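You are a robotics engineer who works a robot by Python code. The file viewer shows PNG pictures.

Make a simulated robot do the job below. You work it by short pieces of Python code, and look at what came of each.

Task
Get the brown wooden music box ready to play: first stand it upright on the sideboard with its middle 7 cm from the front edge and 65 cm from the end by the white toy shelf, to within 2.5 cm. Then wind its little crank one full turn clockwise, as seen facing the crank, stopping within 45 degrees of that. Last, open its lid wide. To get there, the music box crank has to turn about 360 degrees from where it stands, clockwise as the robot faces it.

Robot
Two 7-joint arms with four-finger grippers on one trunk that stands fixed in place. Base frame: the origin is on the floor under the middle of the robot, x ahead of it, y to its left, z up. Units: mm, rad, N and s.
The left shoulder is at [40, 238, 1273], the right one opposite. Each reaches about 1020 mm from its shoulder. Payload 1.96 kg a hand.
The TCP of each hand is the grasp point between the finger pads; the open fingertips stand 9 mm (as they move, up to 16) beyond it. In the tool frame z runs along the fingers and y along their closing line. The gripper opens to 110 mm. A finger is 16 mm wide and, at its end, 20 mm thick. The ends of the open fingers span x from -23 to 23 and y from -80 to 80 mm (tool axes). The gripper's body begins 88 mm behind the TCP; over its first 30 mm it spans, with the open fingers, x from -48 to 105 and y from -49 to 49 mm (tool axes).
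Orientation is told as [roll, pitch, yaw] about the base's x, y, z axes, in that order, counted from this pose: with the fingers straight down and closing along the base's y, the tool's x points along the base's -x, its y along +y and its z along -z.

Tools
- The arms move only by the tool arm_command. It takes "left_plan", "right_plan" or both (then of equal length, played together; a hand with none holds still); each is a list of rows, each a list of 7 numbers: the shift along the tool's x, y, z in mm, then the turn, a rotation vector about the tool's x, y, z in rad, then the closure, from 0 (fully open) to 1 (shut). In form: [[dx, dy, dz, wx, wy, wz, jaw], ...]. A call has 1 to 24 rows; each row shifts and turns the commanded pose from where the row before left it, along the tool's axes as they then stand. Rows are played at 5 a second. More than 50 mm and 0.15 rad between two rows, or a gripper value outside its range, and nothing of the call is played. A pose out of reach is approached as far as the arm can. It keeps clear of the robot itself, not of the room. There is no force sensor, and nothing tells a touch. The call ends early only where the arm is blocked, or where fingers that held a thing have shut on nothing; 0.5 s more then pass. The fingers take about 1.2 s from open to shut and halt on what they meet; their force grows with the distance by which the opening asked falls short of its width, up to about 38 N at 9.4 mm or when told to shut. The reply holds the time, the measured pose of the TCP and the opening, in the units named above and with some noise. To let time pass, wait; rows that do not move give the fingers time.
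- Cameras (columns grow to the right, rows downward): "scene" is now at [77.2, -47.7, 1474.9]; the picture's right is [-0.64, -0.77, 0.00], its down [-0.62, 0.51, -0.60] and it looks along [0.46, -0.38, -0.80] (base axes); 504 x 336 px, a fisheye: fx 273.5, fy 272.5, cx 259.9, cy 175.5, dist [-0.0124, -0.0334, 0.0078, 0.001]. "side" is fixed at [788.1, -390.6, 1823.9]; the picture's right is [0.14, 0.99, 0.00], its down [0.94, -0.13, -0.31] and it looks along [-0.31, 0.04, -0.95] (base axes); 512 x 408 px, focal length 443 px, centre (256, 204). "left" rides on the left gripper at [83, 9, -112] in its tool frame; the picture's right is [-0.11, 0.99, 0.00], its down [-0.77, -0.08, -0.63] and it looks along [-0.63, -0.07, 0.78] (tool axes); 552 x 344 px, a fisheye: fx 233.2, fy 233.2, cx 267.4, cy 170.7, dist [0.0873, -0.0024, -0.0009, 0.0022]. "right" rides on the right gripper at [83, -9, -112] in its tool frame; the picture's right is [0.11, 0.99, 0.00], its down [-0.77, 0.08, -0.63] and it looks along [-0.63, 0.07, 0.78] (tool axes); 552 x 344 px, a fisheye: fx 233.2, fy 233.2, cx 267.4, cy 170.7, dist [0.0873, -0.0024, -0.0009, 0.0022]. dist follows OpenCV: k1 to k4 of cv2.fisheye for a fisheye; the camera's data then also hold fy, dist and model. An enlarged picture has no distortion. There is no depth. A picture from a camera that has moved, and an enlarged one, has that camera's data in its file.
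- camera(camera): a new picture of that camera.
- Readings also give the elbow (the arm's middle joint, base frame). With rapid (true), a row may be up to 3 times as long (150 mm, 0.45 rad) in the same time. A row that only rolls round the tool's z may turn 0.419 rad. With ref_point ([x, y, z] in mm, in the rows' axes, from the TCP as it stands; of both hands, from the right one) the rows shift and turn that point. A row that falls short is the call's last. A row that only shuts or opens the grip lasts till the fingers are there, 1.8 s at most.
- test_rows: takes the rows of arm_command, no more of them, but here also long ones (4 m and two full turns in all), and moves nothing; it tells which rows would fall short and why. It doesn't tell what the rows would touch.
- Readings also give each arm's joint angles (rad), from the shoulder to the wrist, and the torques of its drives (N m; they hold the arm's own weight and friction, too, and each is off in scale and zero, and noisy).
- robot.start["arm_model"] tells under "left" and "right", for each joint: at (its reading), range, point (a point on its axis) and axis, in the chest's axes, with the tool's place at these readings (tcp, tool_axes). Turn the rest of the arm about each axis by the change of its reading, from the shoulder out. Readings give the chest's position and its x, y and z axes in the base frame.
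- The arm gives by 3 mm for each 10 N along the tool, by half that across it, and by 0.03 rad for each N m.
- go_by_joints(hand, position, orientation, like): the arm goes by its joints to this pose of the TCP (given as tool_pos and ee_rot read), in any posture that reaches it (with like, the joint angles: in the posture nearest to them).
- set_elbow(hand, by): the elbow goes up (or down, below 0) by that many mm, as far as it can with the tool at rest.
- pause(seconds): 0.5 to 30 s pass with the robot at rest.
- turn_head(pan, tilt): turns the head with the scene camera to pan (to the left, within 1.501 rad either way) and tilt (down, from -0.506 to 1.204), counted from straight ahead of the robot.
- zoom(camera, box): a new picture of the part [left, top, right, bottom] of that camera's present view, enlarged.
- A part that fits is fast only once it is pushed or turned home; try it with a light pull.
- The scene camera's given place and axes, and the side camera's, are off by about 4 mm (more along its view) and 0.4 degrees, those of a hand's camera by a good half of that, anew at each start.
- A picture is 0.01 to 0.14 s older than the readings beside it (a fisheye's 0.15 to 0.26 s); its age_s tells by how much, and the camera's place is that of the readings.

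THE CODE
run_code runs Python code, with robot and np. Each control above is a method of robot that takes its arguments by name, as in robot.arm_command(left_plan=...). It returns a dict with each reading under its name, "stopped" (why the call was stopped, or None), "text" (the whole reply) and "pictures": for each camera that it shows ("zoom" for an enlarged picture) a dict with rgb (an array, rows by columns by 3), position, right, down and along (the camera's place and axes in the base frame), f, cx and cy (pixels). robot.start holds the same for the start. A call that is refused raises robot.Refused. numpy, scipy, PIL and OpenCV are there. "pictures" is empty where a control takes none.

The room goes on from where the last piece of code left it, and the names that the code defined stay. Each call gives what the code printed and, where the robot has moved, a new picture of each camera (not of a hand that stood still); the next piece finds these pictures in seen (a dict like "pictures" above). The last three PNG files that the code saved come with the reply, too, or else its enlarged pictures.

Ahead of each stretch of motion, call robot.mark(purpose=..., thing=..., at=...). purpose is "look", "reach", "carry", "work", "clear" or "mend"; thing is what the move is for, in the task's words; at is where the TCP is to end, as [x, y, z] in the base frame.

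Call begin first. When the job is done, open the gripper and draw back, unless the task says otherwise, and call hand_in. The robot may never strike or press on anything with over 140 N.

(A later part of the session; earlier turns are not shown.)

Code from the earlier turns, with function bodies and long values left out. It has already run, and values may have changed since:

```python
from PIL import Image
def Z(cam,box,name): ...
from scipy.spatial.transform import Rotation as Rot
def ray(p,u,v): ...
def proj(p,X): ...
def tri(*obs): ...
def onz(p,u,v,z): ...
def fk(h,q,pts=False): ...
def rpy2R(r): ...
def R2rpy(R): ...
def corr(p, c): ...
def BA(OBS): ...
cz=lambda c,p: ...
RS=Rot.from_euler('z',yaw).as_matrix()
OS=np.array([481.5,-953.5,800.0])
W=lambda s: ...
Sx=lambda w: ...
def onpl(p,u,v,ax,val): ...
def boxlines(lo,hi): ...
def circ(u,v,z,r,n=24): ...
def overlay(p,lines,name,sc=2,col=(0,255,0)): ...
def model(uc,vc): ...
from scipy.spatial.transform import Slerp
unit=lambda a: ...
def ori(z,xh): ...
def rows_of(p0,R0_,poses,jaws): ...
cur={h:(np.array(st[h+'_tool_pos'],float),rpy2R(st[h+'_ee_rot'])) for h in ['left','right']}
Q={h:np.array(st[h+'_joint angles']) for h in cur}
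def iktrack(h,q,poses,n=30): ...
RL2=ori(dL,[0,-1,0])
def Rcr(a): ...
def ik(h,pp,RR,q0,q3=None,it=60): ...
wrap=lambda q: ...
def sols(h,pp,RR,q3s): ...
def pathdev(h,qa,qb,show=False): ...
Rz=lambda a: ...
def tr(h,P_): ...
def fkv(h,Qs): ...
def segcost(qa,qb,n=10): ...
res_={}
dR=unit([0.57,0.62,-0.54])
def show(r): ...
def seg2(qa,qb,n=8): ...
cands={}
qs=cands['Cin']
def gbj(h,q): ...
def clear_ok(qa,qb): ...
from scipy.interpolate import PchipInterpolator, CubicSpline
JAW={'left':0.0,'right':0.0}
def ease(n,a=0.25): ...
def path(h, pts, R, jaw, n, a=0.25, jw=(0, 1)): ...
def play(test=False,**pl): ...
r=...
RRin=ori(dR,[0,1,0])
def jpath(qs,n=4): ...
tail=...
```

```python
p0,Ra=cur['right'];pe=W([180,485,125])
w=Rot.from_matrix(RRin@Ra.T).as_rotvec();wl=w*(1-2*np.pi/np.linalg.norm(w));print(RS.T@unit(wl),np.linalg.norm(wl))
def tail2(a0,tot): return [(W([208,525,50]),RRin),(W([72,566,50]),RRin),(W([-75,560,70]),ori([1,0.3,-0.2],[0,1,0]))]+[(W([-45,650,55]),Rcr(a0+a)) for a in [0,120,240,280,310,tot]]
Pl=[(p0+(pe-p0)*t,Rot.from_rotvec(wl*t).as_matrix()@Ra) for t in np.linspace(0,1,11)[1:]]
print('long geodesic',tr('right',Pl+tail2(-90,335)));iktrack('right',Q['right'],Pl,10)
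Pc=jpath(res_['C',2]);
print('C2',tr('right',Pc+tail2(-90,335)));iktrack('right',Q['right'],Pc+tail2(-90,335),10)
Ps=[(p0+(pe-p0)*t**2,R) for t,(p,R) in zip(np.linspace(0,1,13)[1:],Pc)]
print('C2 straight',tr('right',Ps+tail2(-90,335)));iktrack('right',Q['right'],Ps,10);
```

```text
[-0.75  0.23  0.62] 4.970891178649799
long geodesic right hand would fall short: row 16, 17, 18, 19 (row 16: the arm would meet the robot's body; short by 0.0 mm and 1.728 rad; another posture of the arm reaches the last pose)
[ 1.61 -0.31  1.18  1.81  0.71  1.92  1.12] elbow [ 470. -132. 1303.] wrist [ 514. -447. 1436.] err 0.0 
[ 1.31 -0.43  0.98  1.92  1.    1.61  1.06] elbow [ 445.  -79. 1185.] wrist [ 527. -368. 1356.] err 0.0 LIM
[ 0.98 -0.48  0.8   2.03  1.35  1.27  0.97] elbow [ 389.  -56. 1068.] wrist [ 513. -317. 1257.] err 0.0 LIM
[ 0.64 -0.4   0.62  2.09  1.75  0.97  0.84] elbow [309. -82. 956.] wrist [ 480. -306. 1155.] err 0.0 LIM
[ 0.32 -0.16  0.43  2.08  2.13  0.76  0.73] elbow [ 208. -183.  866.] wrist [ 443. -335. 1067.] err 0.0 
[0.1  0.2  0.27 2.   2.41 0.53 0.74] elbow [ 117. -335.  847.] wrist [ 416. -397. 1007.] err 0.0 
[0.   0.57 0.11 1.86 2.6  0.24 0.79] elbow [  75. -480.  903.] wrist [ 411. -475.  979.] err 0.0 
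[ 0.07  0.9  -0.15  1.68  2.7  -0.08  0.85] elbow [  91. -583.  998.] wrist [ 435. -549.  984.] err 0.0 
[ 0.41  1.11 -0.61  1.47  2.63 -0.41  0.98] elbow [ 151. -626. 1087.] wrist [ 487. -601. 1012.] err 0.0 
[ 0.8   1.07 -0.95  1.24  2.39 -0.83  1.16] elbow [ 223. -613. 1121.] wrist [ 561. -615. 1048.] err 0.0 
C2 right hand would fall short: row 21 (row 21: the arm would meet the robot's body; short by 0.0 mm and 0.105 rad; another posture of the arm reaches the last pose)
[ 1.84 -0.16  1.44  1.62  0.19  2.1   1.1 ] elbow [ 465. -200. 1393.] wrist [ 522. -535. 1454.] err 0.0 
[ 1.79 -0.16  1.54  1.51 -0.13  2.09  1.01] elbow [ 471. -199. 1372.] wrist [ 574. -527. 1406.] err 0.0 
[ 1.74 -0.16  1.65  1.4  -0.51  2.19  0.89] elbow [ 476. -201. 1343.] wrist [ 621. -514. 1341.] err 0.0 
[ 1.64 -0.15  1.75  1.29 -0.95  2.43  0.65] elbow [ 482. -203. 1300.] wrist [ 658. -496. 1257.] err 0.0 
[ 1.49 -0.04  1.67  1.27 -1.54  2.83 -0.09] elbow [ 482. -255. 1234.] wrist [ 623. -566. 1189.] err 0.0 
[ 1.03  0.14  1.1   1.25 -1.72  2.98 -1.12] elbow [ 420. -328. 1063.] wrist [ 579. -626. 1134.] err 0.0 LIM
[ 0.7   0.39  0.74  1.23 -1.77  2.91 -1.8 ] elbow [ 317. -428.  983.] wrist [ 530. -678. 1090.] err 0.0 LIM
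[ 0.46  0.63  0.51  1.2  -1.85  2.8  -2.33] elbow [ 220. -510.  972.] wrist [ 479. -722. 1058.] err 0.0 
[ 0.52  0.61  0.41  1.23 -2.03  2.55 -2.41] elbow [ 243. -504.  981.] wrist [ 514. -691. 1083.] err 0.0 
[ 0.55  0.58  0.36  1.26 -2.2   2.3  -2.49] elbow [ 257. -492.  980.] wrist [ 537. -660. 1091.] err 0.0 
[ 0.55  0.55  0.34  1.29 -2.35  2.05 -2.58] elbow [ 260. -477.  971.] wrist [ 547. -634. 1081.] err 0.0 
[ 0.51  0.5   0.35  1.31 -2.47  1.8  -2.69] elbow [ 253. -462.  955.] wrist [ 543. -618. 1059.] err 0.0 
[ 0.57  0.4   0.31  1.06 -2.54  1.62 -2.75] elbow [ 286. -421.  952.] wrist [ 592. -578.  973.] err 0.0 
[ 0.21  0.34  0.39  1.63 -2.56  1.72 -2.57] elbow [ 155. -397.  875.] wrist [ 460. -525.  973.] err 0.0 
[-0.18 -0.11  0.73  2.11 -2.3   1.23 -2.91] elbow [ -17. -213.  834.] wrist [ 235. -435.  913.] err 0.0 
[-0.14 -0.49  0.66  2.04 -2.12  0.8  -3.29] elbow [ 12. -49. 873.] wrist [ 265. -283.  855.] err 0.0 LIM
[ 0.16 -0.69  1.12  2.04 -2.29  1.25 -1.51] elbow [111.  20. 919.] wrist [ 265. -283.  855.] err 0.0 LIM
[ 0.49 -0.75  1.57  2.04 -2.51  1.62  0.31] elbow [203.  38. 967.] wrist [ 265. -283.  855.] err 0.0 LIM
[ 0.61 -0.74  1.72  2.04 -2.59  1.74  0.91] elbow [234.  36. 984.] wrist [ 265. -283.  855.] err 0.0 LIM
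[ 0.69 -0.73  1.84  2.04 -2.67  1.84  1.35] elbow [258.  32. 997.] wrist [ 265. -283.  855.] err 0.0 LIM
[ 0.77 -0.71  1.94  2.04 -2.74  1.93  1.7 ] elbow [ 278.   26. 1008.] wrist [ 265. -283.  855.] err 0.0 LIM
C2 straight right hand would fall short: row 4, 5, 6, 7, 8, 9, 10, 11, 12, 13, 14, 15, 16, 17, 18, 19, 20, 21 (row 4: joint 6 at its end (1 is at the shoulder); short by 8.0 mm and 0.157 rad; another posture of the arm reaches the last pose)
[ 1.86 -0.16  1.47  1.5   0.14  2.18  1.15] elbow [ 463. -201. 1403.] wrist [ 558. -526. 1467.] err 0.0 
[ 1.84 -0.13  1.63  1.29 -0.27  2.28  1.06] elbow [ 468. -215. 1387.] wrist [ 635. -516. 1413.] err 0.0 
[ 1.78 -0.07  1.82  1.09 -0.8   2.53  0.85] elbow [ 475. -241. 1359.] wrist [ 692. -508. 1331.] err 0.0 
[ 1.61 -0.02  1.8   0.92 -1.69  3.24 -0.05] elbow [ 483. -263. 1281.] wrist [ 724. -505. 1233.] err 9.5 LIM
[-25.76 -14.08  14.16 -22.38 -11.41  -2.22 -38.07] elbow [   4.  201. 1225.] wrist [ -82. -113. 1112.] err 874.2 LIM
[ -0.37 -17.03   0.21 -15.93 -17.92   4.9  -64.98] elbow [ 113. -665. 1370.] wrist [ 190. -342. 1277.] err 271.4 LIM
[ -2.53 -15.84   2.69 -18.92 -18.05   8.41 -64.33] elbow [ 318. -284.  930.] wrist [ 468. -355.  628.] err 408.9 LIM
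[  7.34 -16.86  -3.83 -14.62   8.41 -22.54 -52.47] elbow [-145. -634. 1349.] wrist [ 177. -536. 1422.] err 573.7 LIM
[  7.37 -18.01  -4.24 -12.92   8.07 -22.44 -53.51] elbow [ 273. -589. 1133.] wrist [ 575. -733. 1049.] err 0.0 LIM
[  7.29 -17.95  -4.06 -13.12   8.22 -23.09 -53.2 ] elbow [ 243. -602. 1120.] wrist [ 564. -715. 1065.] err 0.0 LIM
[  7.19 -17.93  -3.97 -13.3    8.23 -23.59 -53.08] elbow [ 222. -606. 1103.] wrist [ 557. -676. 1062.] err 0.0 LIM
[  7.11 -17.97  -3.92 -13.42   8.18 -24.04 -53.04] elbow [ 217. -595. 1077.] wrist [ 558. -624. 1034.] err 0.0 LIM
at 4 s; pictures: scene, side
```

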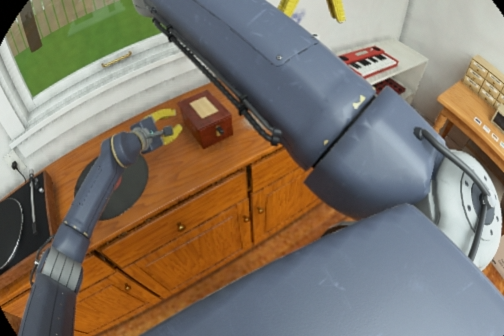

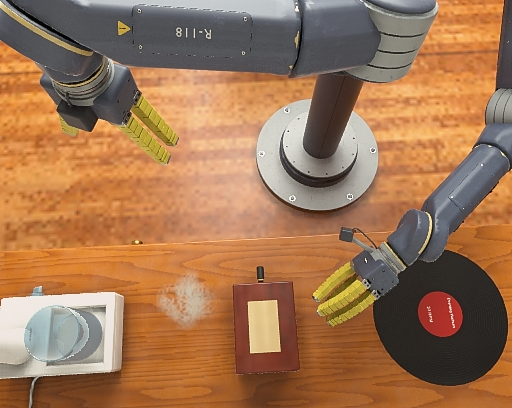

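```python
def smooth_j(qs,n=200):
    qs=np.array(qs);t=np.linspace(0,1,len(qs));sp=PchipInterpolator(t,qs)
    T,R,P=fkv('right',sp(np.linspace(0,1,n)));return T,R,P
def resample(T,R,n,a=0.08):
    d=np.r_[0,np.cumsum([np.hypot(np.linalg.norm(T[i+1]-T[i])/400,np.linalg.norm(Rot.from_matrix(R[i].T@R[i+1]).as_rotvec())) for i in range(len(T)-1)])]
    s=ease(n,a)*d[-1];s[-1]=d[-1];sl=Slerp(d,Rot.from_matrix(R))
    return [(np.array([np.interp(x,d,T[:,k]) for k in range(3)]),sl(x).as_matrix()) for x in s]
qe,e=ik('right',W([180,485,125]),RRin,res_['C',2][-1],-0.5)
qC=[Q['right'],res_['C',2][1].copy(),res_['C',2][2].copy(),qe]
for q6 in (2.7,2.55):
    qC[1][5]=qC[2][5]=q6
    T,R,P=smooth_j(qC);Pc=resample(T,R,12,0.01);wr=(P[5]-OS)@RS
    print(q6,'len',np.linalg.norm(np.diff(T,axis=0),axis=1).sum(),'wrist',wr[::20].round().tolist())
    for a0 in (-100,-115,-130,-150,-180):
        print(a0,tr('right',Pc+tail2(a0,360)))
```

```text
2.7 len 525.180688433821 wrist [[-46.0, 414.0, 686.0], [34.0, 438.0, 650.0], [98.0, 459.0, 581.0], [133.0, 470.0, 488.0], [126.0, 441.0, 376.0], [57.0, 338.0, 269.0], [-14.0, 249.0, 244.0], [-16.0, 233.0, 269.0], [6.0, 253.0, 280.0], [29.0, 292.0, 268.0]]
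-100 right hand would fall short: row 19, 21 (row 19: the arm would meet the robot's body; short by 0.0 mm and 0.14 rad; another posture of the arm reaches the last pose)
-115 right hand would fall short: row 21 (row 21: the arm would meet the robot's body; short by 0.0 mm and 0.087 rad; another posture of the arm reaches the last pose)
-130 every row is in reach
-150 every row is in reach
-180 right hand would fall short: row 16, 17 (row 16: joint 5, 7 at its end (1 is at the shoulder); short by 27.0 mm and 0.436 rad; another posture of the arm reaches the last pose)
2.55 len 564.353784864759 wrist [[-46.0, 414.0, 686.0], [34.0, 438.0, 650.0], [98.0, 459.0, 581.0], [133.0, 470.0, 488.0], [126.0, 441.0, 376.0], [57.0, 338.0, 269.0], [-14.0, 249.0, 244.0], [-16.0, 233.0, 269.0], [6.0, 253.0, 280.0], [29.0, 292.0, 268.0]]
-100 right hand would fall short: row 21 (row 21: the arm would meet the robot's body; short by 0.0 mm and 0.332 rad; another posture of the arm reaches the last pose)
-115 right hand would fall short: row 21 (row 21: the arm would meet the robot's body; short by 0.0 mm and 0.087 rad; another posture of the arm reaches the last pose)
-130 every row is in reach
-150 every row is in reach
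-180 right hand would fall short: row 16, 17 (row 16: joint 5, 7 at its end (1 is at the shoulder); short by 27.0 mm and 0.436 rad; another posture of the arm reaches the last pose)
at 4 s; pictures: scene, side
```

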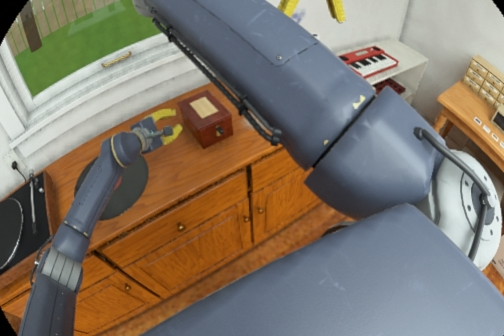

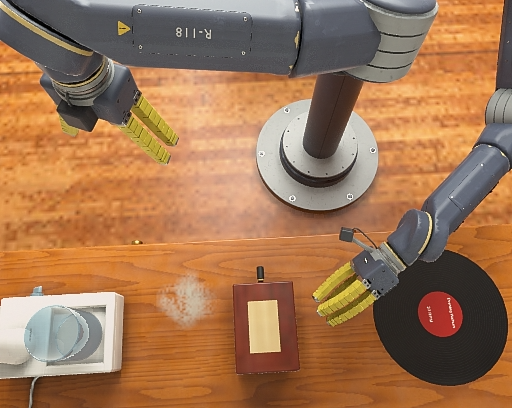

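```python
def play(test=False,rapid=False,**pl):
    kw={h+'_plan':rows_of(*cur[h],*pl[h]) for h in pl}
    t=robot.test_rows(**kw)['text']
    mx={k:(round(np.linalg.norm(np.array(v)[:,:3],axis=1).max(),1),round(np.linalg.norm(np.array(v)[:,3:6],axis=1).max(),3)) for k,v in kw.items()}
    if test or 'every row is in reach' not in t:
        print('TEST',t,mx);return None
    if rapid: kw['rapid']=True
    r=robot.arm_command(**kw)
    for h in pl: cur[h]=pl[h][0][-1];JAW[h]=pl[h][1][-1]
    show(r)
    print([l for l in r['text'].split('\n') if 'allow' in l])
    if r['stopped']: print(r['text'])
    return r
Pc=resample(T,R,24,0.12)
print(tr('right',Pc[1::2]+tail2(-145,360)))
robot.mark(purpose='reach',thing='music box',at=W([208,525,50]).tolist())
r=play(rapid=True,right=(Pc,list(np.linspace(0,0.75,25)[1:])))
```

```text
every row is in reach
t 9.8 stopped None
left S [179.88 735.83 123.9 ] dev [-0.12  0.83 -1.1 ] rotdev [ 0.38  0.08 -0.02] w 27.4 
   q [ 0.93  0.01 -1.12  1.12 -2.15  0.53 -1.52] tq [32.44 -4.75  8.61  6.76  0.08 -0.97  0.06] elbow [401.4, 211.3, 1017.9]
right S [180.56 485.18 125.5 ] dev [0.56 0.18 0.5 ] rotdev [-0.13  0.31  0.  ] w 28.3 
   q [ 0.52  0.58  0.19  1.24 -2.37  1.64 -2.57] tq [23.68 17.34  6.08  9.17  0.82  0.    0.44] elbow [250.2, -485.7, 972.0]
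["right joints allow a turn about the tool's z of: [5.76, -0.524]"]
at 10 s; pictures: scene, right, side
```

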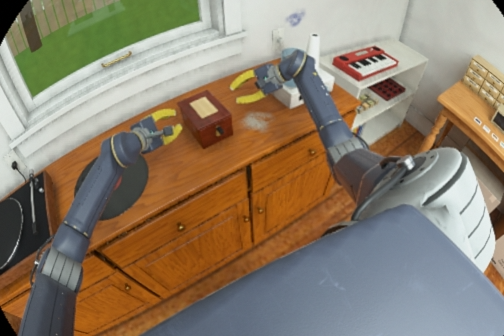

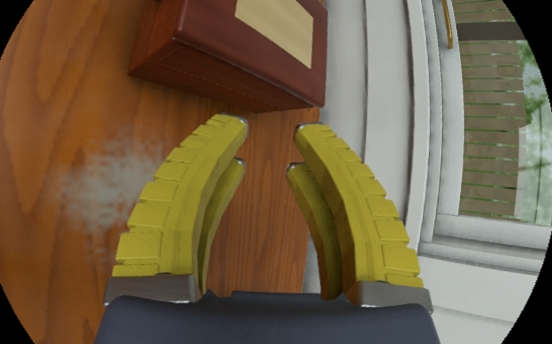

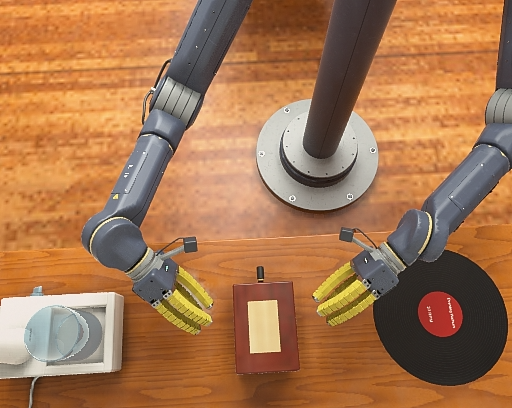

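```python
def Z(cam,box,name=None):
    p=robot.zoom(camera=cam,box=box)['pictures']['zoom']
    if name: Image.fromarray(p['rgb']).save(name+'.png')
    return p
meas=lambda r,h:(np.array(r[h+'_tool_pos']),rpy2R(r[h+'_ee_rot']))
def tips(r,h,y0=None,zt=15,th=16):
    p,R=meas(r,h);L=[];y0=r[h+'_width']/2-1 if y0 is None else y0
    for sx in (1,-1):
        for sy in (1,-1):
            c=[np.array([sx*x,sy*y,zt]) for x,y in [(7,y0),(23,y0),(23,y0+th),(7,y0+th)]]
            L+=[(Sx(p+R@c[i]),Sx(p+R@c[(i+1)%4])) for i in range(4)]
    return L
def model(uc,vc):
    return boxlines([uc-83.5,vc-59,0],[uc+83.5,vc+59,92])+boxlines([uc-85.5,vc-59,93],[uc+85.5,vc+67,101])+circ(uc-124.5,vc,78,7.5)+circ(uc-98,vc,78,7.5)+circ(uc-83.5,vc,44.5,8)+boxlines([uc-50,vc-30,101.3],[uc+50,vc+30,101.4])
a1=Z('side',[160,260,360,385]);a2=Z('scene',[145,60,265,160]);a3=Z('right',[120,0,340,190]);a4=Z('left',[200,0,420,190])
L=model(208.6,609)+tips(r,'left')+tips(r,'right')
overlay(cz('side',a1),L,'o1');overlay(cz('right',a3),L,'o2');overlay(cz('left',a4),L,'o3')
```

```text
at 10 s; pictures: o1.png, o2.png, o3.png
```

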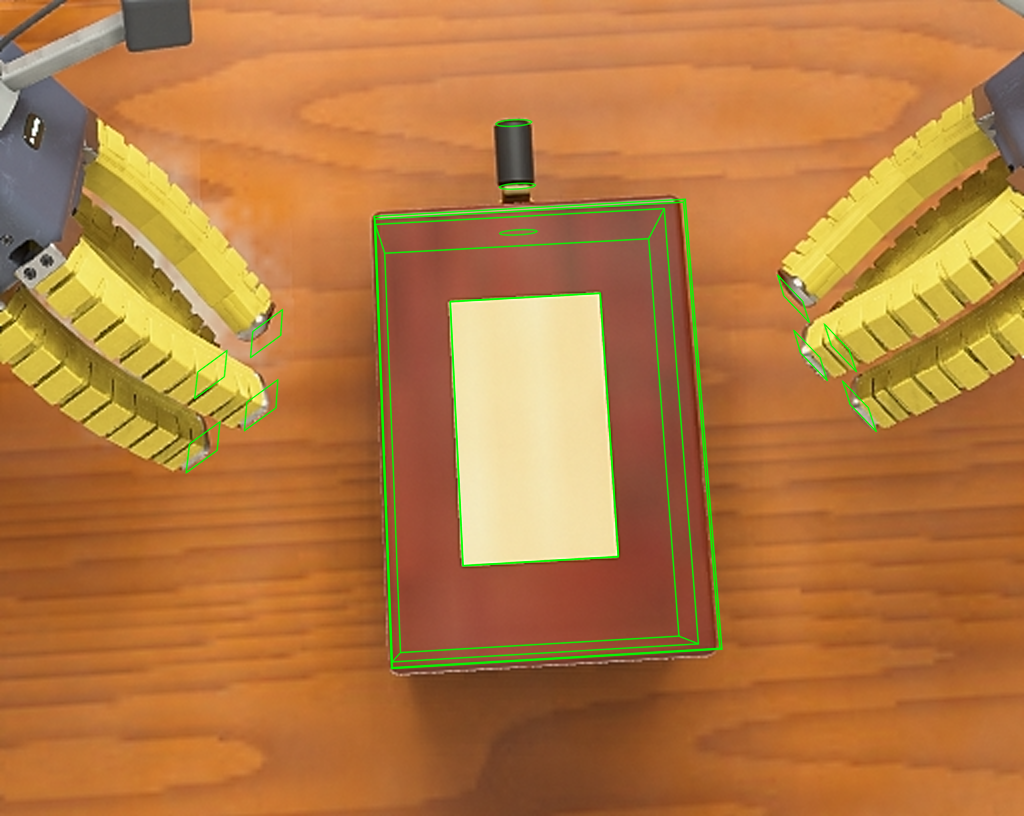

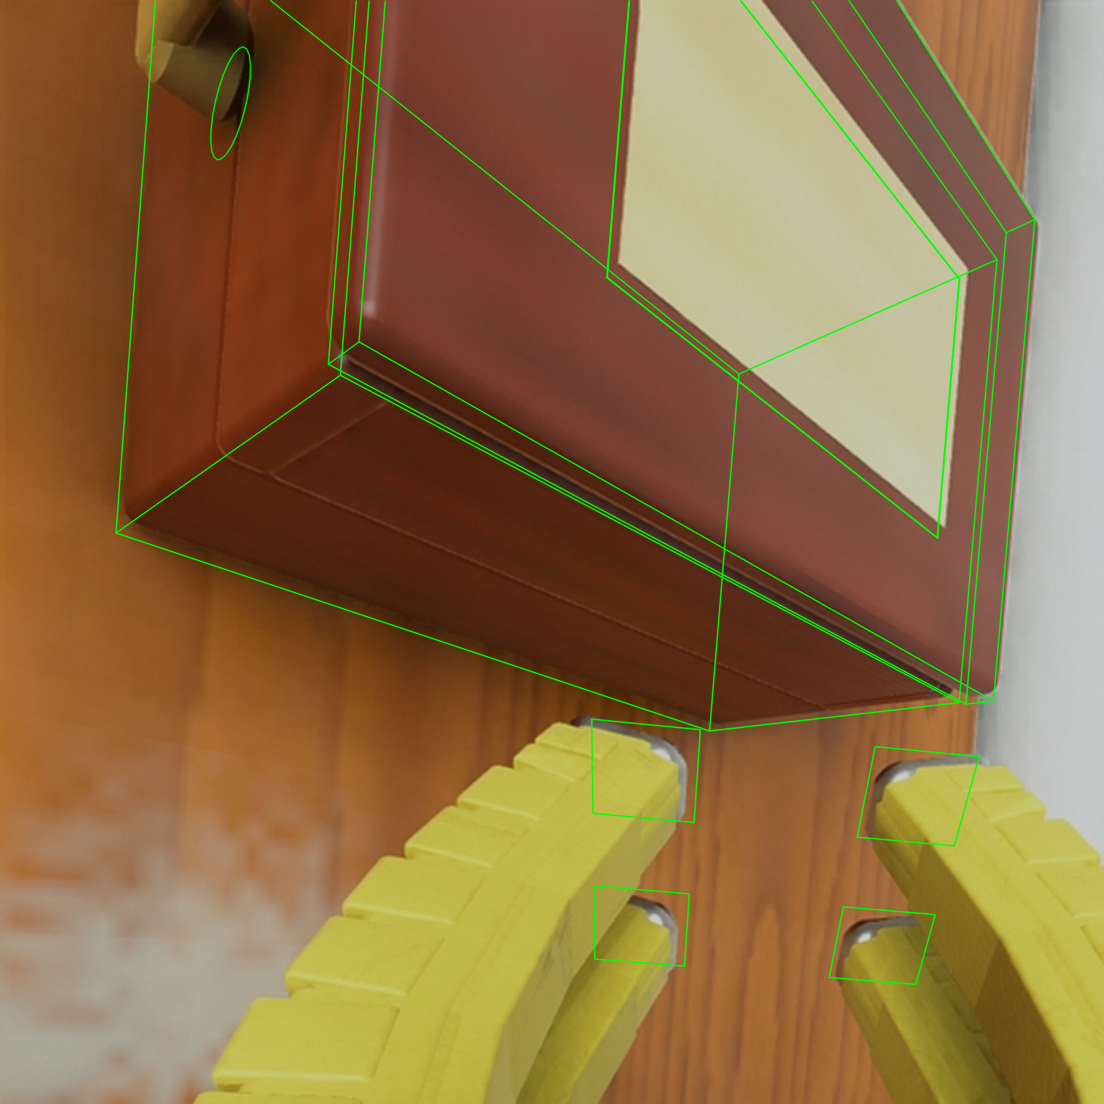

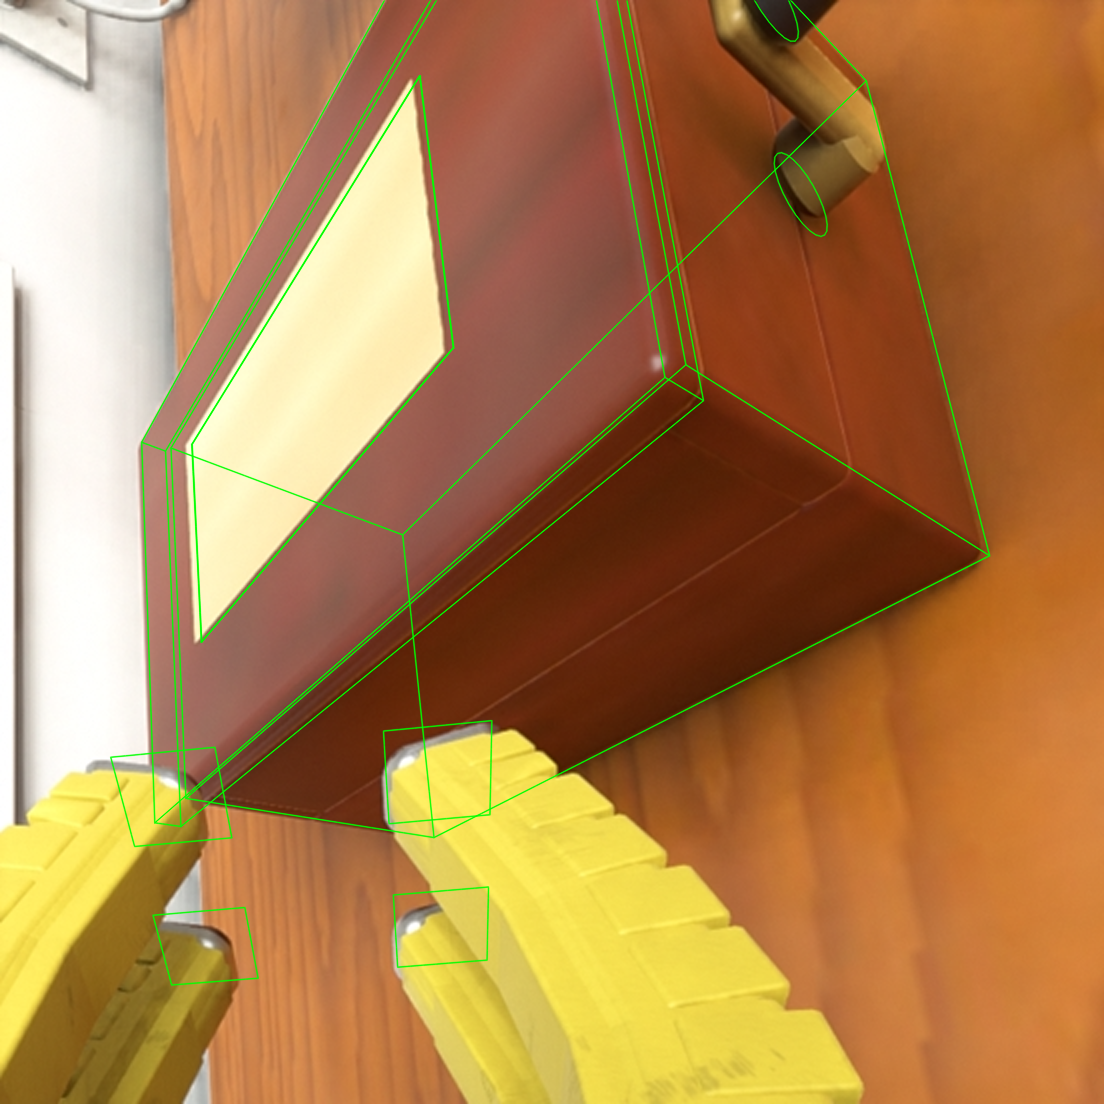

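```python
def cat(h,*segs):
    # chain several path() pieces
    sv=(cur[h],JAW[h]);P=[];J=[]
    for s in segs:
        p,j=path(h,*s);P+=p;J+=j;cur[h]=p[-1];JAW[h]=j[-1]
    cur[h],JAW[h]=sv;return P,J
cp=np.array([22,0,14.])
tL=np.array([207,668,55])-RS.T@RL2@cp;tR=np.array([207,550,55])-RS.T@RRin@cp
print(tL,tR)
robot.mark(purpose='reach',thing='music box',at=W(tR).tolist())
pl=cat('left',([tL+[-6,22,14],tL+[0,6,0]],None,None,9,0.35),([tL+[0,-2.5,0]],None,None,4,0.01))
pr=cat('right',([tR+[-6,-22,14],tR+[0,-6,0]],None,None,9,0.35),([tR+[0,2.5,0]],None,None,4,0.01))
r=play(left=pl,right=pr)
a1=Z('side',[160,260,360,385],'a1');a3=Z('right',[170,40,370,200],'a3');a4=Z('left',[170,40,370,200],'a4')
```

```text
[213.81 692.66  49.96] [208.92 524.06  53.18]
t 12.7 stopped None
left S [214.36 692.8   49.3 ] dev [ 0.55  2.64 -0.66] rotdev [0.19 0.13 0.03] w 27.4 
   q [ 0.93 -0.27 -0.94  0.51 -1.55  0.49 -2.41] tq [ 31.71 -13.1    4.02   8.69   0.45   0.28   0.05] elbow [386.0, 96.2, 1037.6]
right S [209.32 523.46  53.9 ] dev [ 0.4  -3.1   0.72] rotdev [-0.25  0.18 -0.14] w 28.3 
   q [ 0.56  0.51  0.11  1.06 -2.31  1.47 -2.63] tq [24.65 11.56  4.51 10.59  1.7   0.88  0.47] elbow [268.8, -455.4, 965.2]
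["left joints allow a turn about the tool's z of: [0.524, -5.411]", "right joints allow a turn about the tool's z of: [5.934, -0.349]"]
at 13 s; pictures: scene, right, left, side, a1.png, a3.png, a4.png
```

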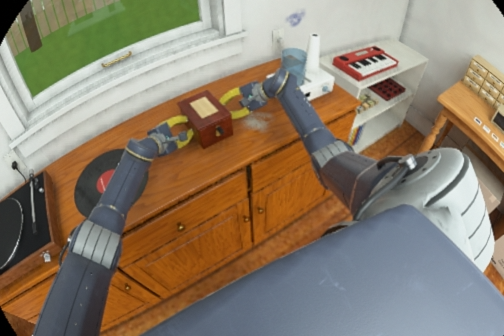

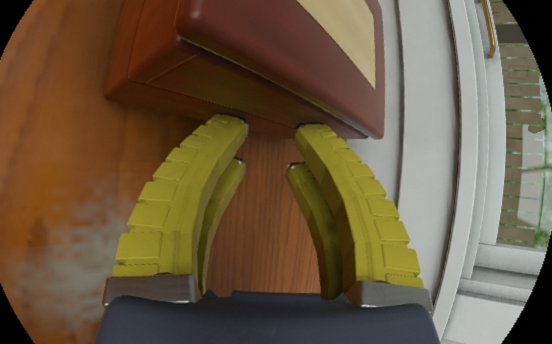

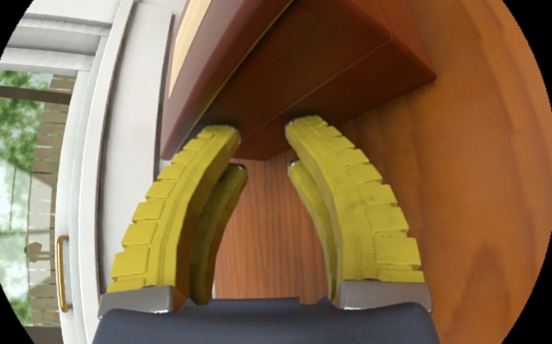

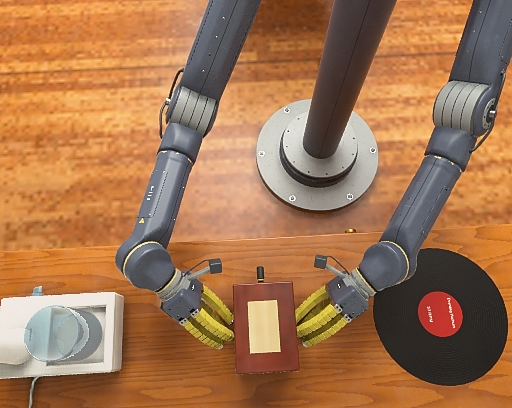

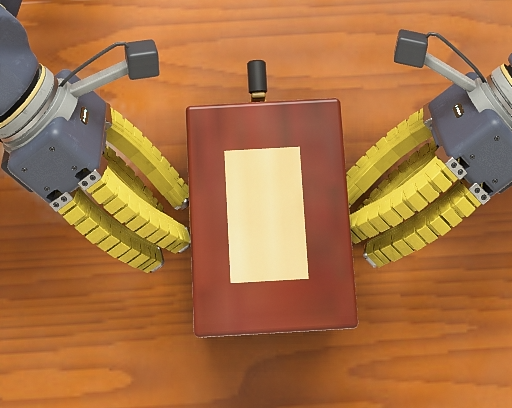

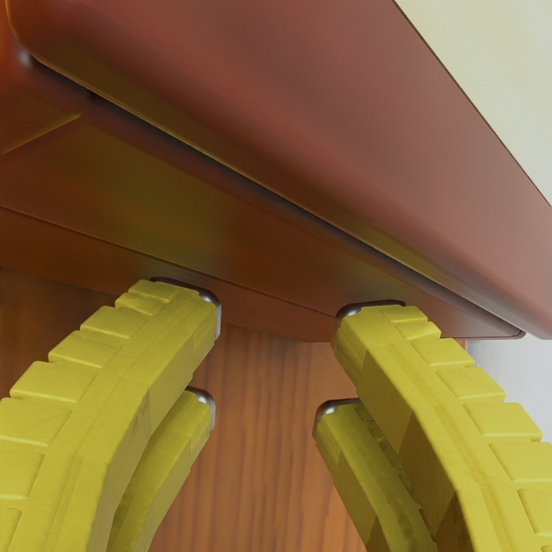

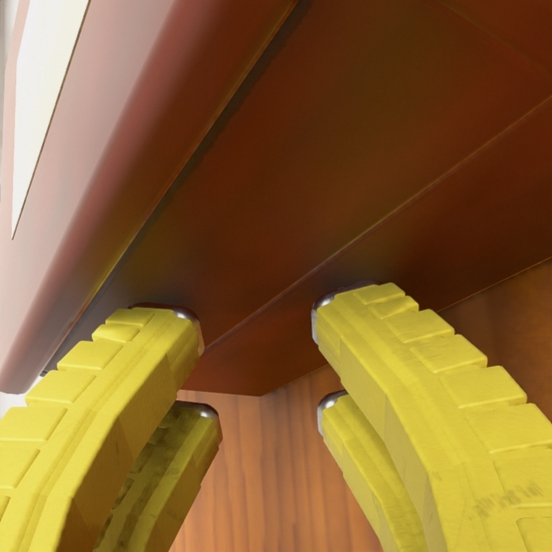

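```python
D=np.array([72-208.6,650-609,0])
robot.mark(purpose='carry',thing='music box',at=W(tR+D).tolist())
def carry(h,t,s):
    b=t+[0,s*5.5,0]
    return cat(h,([b],None,None,2,0.01),([b+0.05*D+[0,0,9],b+0.5*D+[0,0,14],b+0.95*D+[0,0,9],b+D],None,None,22,0.35))
r=play(left=carry('left',tL,-1),right=carry('right',tR,1))
a1=Z('side',[180,200,380,325],'a1');a2=Z('scene',[160,90,290,200],'a2')
```

```text
t 17.8 stopped None
left S [ 80.06 733.04  50.5 ] dev [2.85 4.88 0.54] rotdev [0.23 0.09 0.09] w 27.4 
   q [ 0.67  0.07 -1.09  1.37 -2.54  0.54 -1.31] tq [ 24.85 -13.78   4.97  10.38   0.83  -1.22   0.15] elbow [329.6, 239.8, 934.8]
right S [ 73.4  563.87  53.3 ] dev [ 1.07 -6.69  0.12] rotdev [-0.38  0.17 -0.06] w 28.3 
   q [ 0.16  0.48  0.23  1.64 -2.36  1.5  -2.39] tq [17.73  9.43  2.14 10.79  2.87  1.14  0.34] elbow [134.2, -450.6, 896.6]
["left joints allow a turn about the tool's z of: [2.443, -1.396]", "right joints allow a turn about the tool's z of: [5.76, -0.873]"]
at 18 s; pictures: scene, right, left, side, a1.png, a2.png
```

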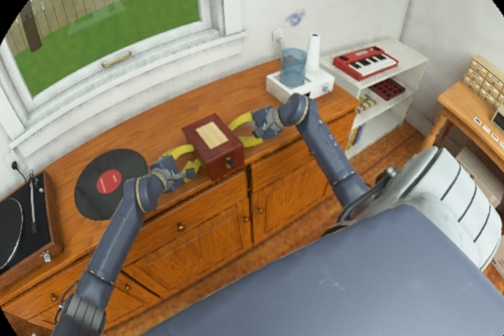

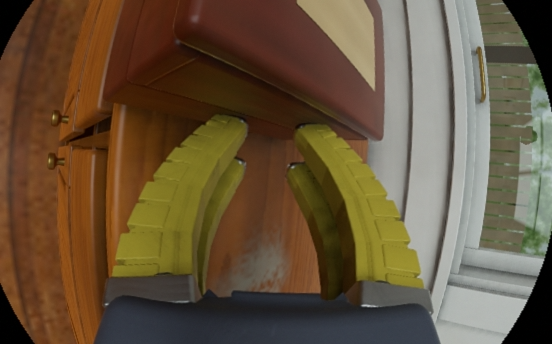

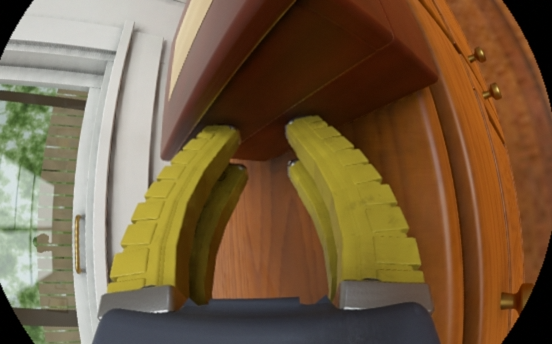

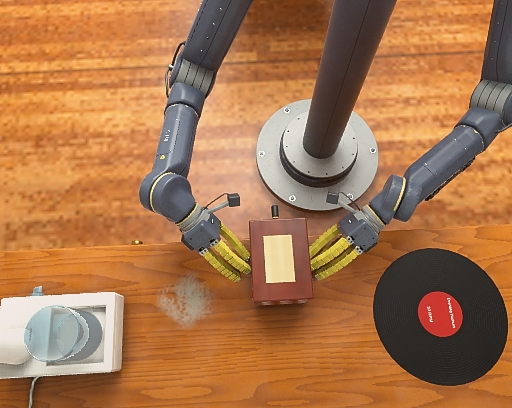

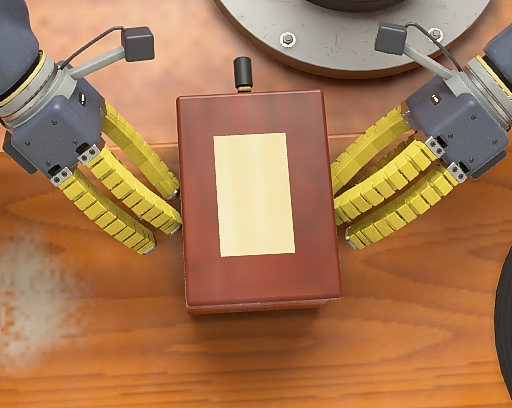

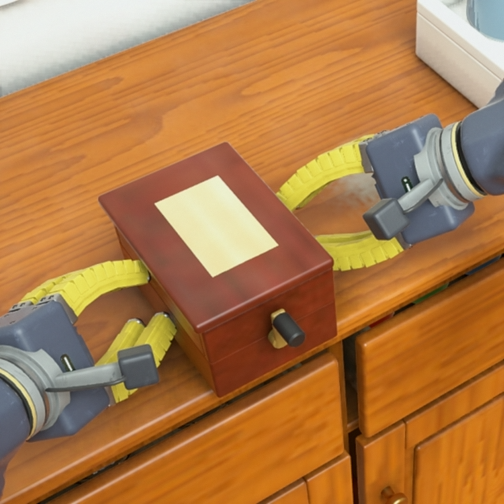

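```python
def label_corners(p,uc,vc):
    # subpixel corners of the brass label from its four edges
    g=p['rgb'][:,:,1].astype(float);from scipy.ndimage import map_coordinates
    c0=proj(p,[W([uc+a,vc+b,101.3]) for a,b in [(-50,-30),(-50,30),(50,30),(50,-30)]]);Ls=[]
    for i in range(4):
        a,b=c0[i],c0[(i+1)%4];n=unit([-(b-a)[1],(b-a)[0]]);n*=np.sign(n@(a-c0.mean(0)));pts=[]
        for t in np.linspace(.2,.8,25):
            s=np.arange(-12,12,0.25);xy=a+(b-a)*t+np.outer(s,n);pr=map_coordinates(g,[xy[:,1],xy[:,0]],order=1,mode='nearest')
            m=(pr[:8].mean()+pr[-8:].mean())/2;k=np.argmax(pr<m);pts.append(xy[k]-0.125*n)
        pts=np.array(pts);c=pts.mean(0);nn=np.linalg.svd(pts-c)[2][1];Ls.append(np.r_[nn,-nn@c])
    return np.array([(lambda x:x[:2]/x[2])(np.cross(Ls[i-1],Ls[i])) for i in range(4)])
def boxpose(uc=73,vc=650):
    a1=cz('side',Z('side',[235,205,330,312]));a2=cz('scene',Z('scene',[175,105,255,185]))
    c1=label_corners(a1,uc,vc);c2=label_corners(a2,uc,vc)
    X=np.array([Sx(tri((a1,*c1[i]),(a2,*c2[i]))[0]) for i in range(4)]);d=X[2]+X[3]-X[0]-X[1]
    print('label',X.round(1).tolist(),'centre',X.mean(0),'yaw',np.degrees(np.arctan2(d[1],d[0])).round(2));return X
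X=boxpose()
def crankpose(phi,a0,u=-48,ax=(650,44.5),rad=33.5,xk=-15,roll=None):
    R=Rcr(a0+(phi if roll is None else roll));k=W([u,ax[0]-rad*np.sin(np.radians(phi)),ax[1]+rad*np.cos(np.radians(phi))])
    return k-R@np.array([xk,0,0]),R
for a0 in (-130,-145,-155,-165):
    pc,Rc=crankpose(0,a0,-88)
    P_,J_=path('right',[tR+D+[-25,-22,6],[-75,570,65],Sx(pc)],Rc,0.7,6)
    print(a0,tr('right',P_+[crankpose(f,a0) for f in range(0,361,30)]))
```

```text
label [[22.8, 619.3, 101.3], [22.8, 679.7, 101.2], [123.1, 679.6, 101.3], [123.0, 619.3, 101.5]] centre [ 72.91 649.48 101.32] yaw -0.03
-130 every row is in reach
-145 every row is in reach
-155 every row is in reach
-165 every row is in reach
at 18 s; pictures: scene, side, 099_zoom.png, 100_zoom.png
```

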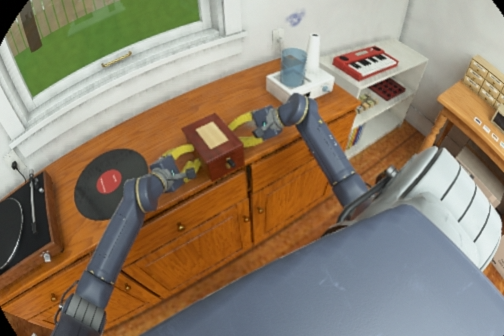

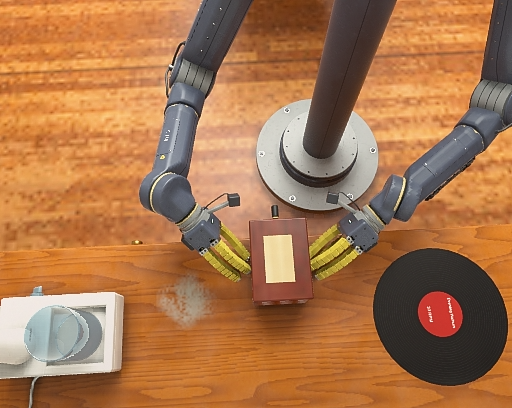

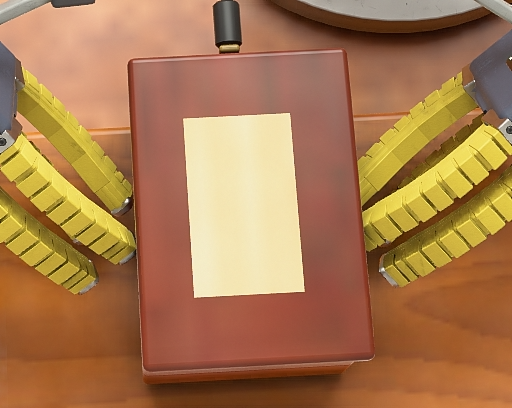

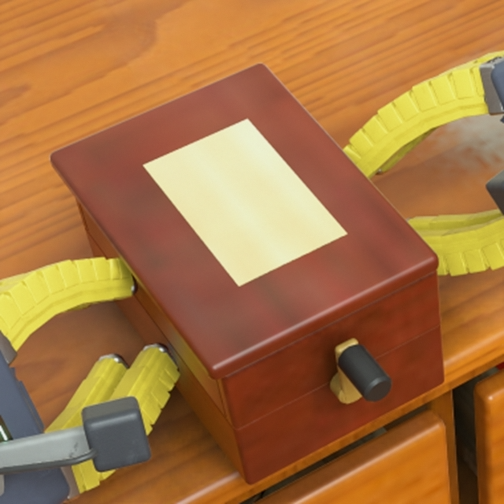

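```python
UC,VC=72.9,649.5
def fingerpts(w):
    pts=[]
    for z in [15,8,0,-10,-20,-35,-50,-70,-88]:
        t=(15-z)/103;yi=(w/2-1)+(33-(w/2-1))*(1-(1-t)**2);th=16+8*min(1,t*3);xo=23+7*t
        for x in (7,xo):
            for y in (yi,yi+th):
                pts+=[[sx*x,sy*y,z] for sx in (1,-1) for sy in (1,-1)]
    pts+=[[x,y,z] for x in (-48,48) for y in (-52,52) for z in (-88,-140)]+[[105,y,z] for y in (-30,30) for z in (-90,-135)]
    return np.array(pts,float)
def dbox(P,lo,hi):
    d=np.maximum(np.array(lo)-P,P-np.array(hi));return (np.linalg.norm(np.maximum(d,0),axis=1)+np.minimum(d.max(1),0)).min()
def clr(pl):
    out=[]
    for (p,R),j in zip(*pl):
        P=(p+fingerpts(110*(1-j))@R.T-OS)@RS
        out.append([dbox(P,[UC-83.5,VC-59,0],[UC+83.5,VC+59,93]),dbox(P,[UC-86,VC-59,93],[UC+86,VC+67,101.3]),dbox(P,[UC-125,VC-8,70],[UC-83,VC+8,86]),min(dbox(P,[0,0,-800],[470,1700,0]),dbox(P,[-12,0,-800],[470,1700,-28]))])
    print('body,lid,knob,board\n',np.array(out).T.round().astype(int))
for a0 in (-172,-180):
    pc,Rc=crankpose(0,a0,-88)
    P_,J_=path('right',[tR+D+[-25,-22,6],[-75,570,65],Sx(pc)],Rc,0.7,6)
    print(a0,tr('right',P_+[crankpose(f,a0) for f in range(0,361,30)]))
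A0=-160
pc,Rc=crankpose(0,A0,-85,(VC,44.5))
pr=cat('right',([tR+D+[-3,-9,1]],None,None,3,0.01),([tR+D+[-35,-28,8],[-65,565,64],Sx(pc)],Rc,None,15,0.25))
pl=cat('left',([tL+D+[0,9,0]],None,None,3,0.01),([tL+D+[0,20,22],[77,748,128],[77,715,158],[77,660,149]],None,None,15,0.25))
clr(pr);clr(pl);play(test=True,left=pl,right=pr)
```

```text
-172 every row is in reach
-180 every row is in reach
body,lid,knob,board
 [[-3  2  7  9 14 20 21 17 11 17 29 35 39 48 54 58 59 59]
 [ 6 11 14 15 19 24 24 19 11 21 29 33 37 45 52 55 57 57]
 [63 67 71 71 71 74 77 73 62 52 42 35 25 17 14 17 18 18]
 [15 15 15 16 19 23 27 30 35 48 61 69 73 76 77 77 77 77]]
body,lid,knob,board
 [[ -2   3   8   9  13  18  19  18  16  23  29  30  26  23  20  16  14  13]
 [  2   7  10   9   9  10  11  10   8  11  18  18  16  14  11   8   6   5]
 [ 83  88  93  94  95  96  94  93  92  93  91  88  80  72  64  58  55  53]
 [  7   7   7   9  14  24  38  55  72  86 100 112 115 114 112 109 107 106]]
TEST every row is in reach {'left_plan': (np.float64(18.3), np.float64(0.0)), 'right_plan': (np.float64(24.8), np.float64(0.153))}
at 18 s; pictures: scene, side
```

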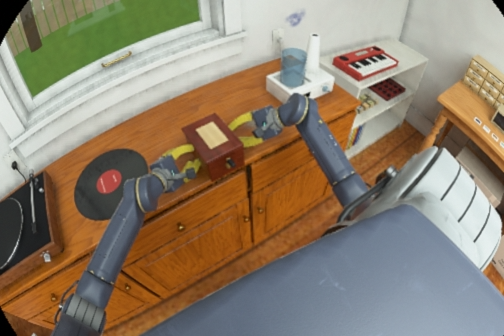

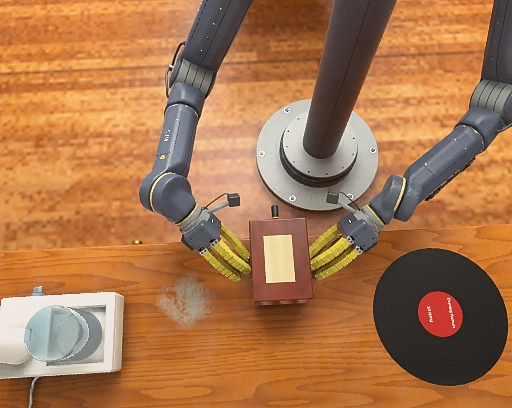

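```python
A0=-180
RLs=ori([0.5,-0.70,-0.51],[0,-1,0])
pc,Rc=crankpose(0,A0,-85,(VC,44.5))
pr=cat('right',([tR+D+[-3,-9,1]],None,None,3,0.01),([tR+D+[-35,-30,8],[-68,562,64],Sx(pc)],Rc,None,18,0.2))
pl=cat('left',([tL+D+[0,9,0]],None,None,3,0.01),([tL+D+[0,21,22],[77,750,128],[77,715,160],[77,660,151]],RLs,None,18,0.2))
clr(pr);clr(pl)
robot.mark(purpose='reach',thing='music box crank',at=crankpose(0,A0,-47,(VC,44.5))[0].tolist())
r=play(left=pl,right=pr)
X=boxpose()
b1=Z('side',[235,165,330,260]);b2=Z('scene',[205,135,275,205]);b3=Z('right',[180,50,360,230])
L=model(*X.mean(0)[:2])+tips(r,'left')+tips(r,'right')
overlay(cz('side',b1),L,'o1');overlay(cz('scene',b2),L,'o2');overlay(cz('right',b3),L,'o3')
```

```text
body,lid,knob,board
 [[-3  2  7  8 13 19 23 20 17 11 14 25 33 36 39 46 51 56 58 59 59]
 [ 6 11 14 15 18 23 26 23 18 12 21 28 32 33 37 43 49 53 56 57 57]
 [63 67 71 71 71 74 78 73 71 62 54 46 43 39 35 27 17 15 17 18 19]
 [15 15 15 16 18 22 26 30 28 34 45 57 67 72 74 77 78 80 80 81 81]]
body,lid,knob,board
 [[ -2   3   8   9  13  18  20  19  19  18  22  29  33  33  29  27  27  24  22  20  19]
 [  2   7  10  10  10  10  12  12  11   9  11  18  21  21  19  19  18  16  13  11  10]
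 [ 83  88  93  94  95  96  96  94  94  93  94  94  92  90  85  79  74  68  65  62  61]
 [  7   7   7   8  13  21  33  46  60  74  86  97 109 118 120 120 120 117 115 113 112]]
t 25.6 stopped None
left S [ 76.87 659.71 150.8 ] dev [-0.13 -0.29 -0.2 ] rotdev [ 0.15 -0.03 -0.29] w 27.4 
   q [ 0.86 -0.07 -1.14  1.44 -2.85  0.97 -0.95] tq [29.19 -7.99  9.32  7.15 -0.27 -1.06 -0.06] elbow [381.2, 178.4, 997.3]
right S [-85.9  648.95  62.8 ] dev [-0.9  -0.55 -0.2 ] rotdev [-0.01 -0.16  0.11] w 28.3 
   q [ 1.04  0.77 -2.44  2.12  0.12 -2.57 -3.01] tq [17.02  6.81  5.73  5.64 -1.04 -0.92  0.42] elbow [317.6, -527.8, 1081.8]
["left joints allow a turn about the tool's z of: [2.967, -4.014]", "right joints allow a turn about the tool's z of: [6.283, -0.175]"]
label [[17.5, 620.1, 106.1], [29.2, 678.9, 92.5], [121.8, 676.1, 99.1], [120.5, 618.6, 93.1]] centre [ 72.22 648.43  97.69] yaw -1.25
at 26 s; pictures: scene, right, left, side, o1.png, o2.png, o3.png
```

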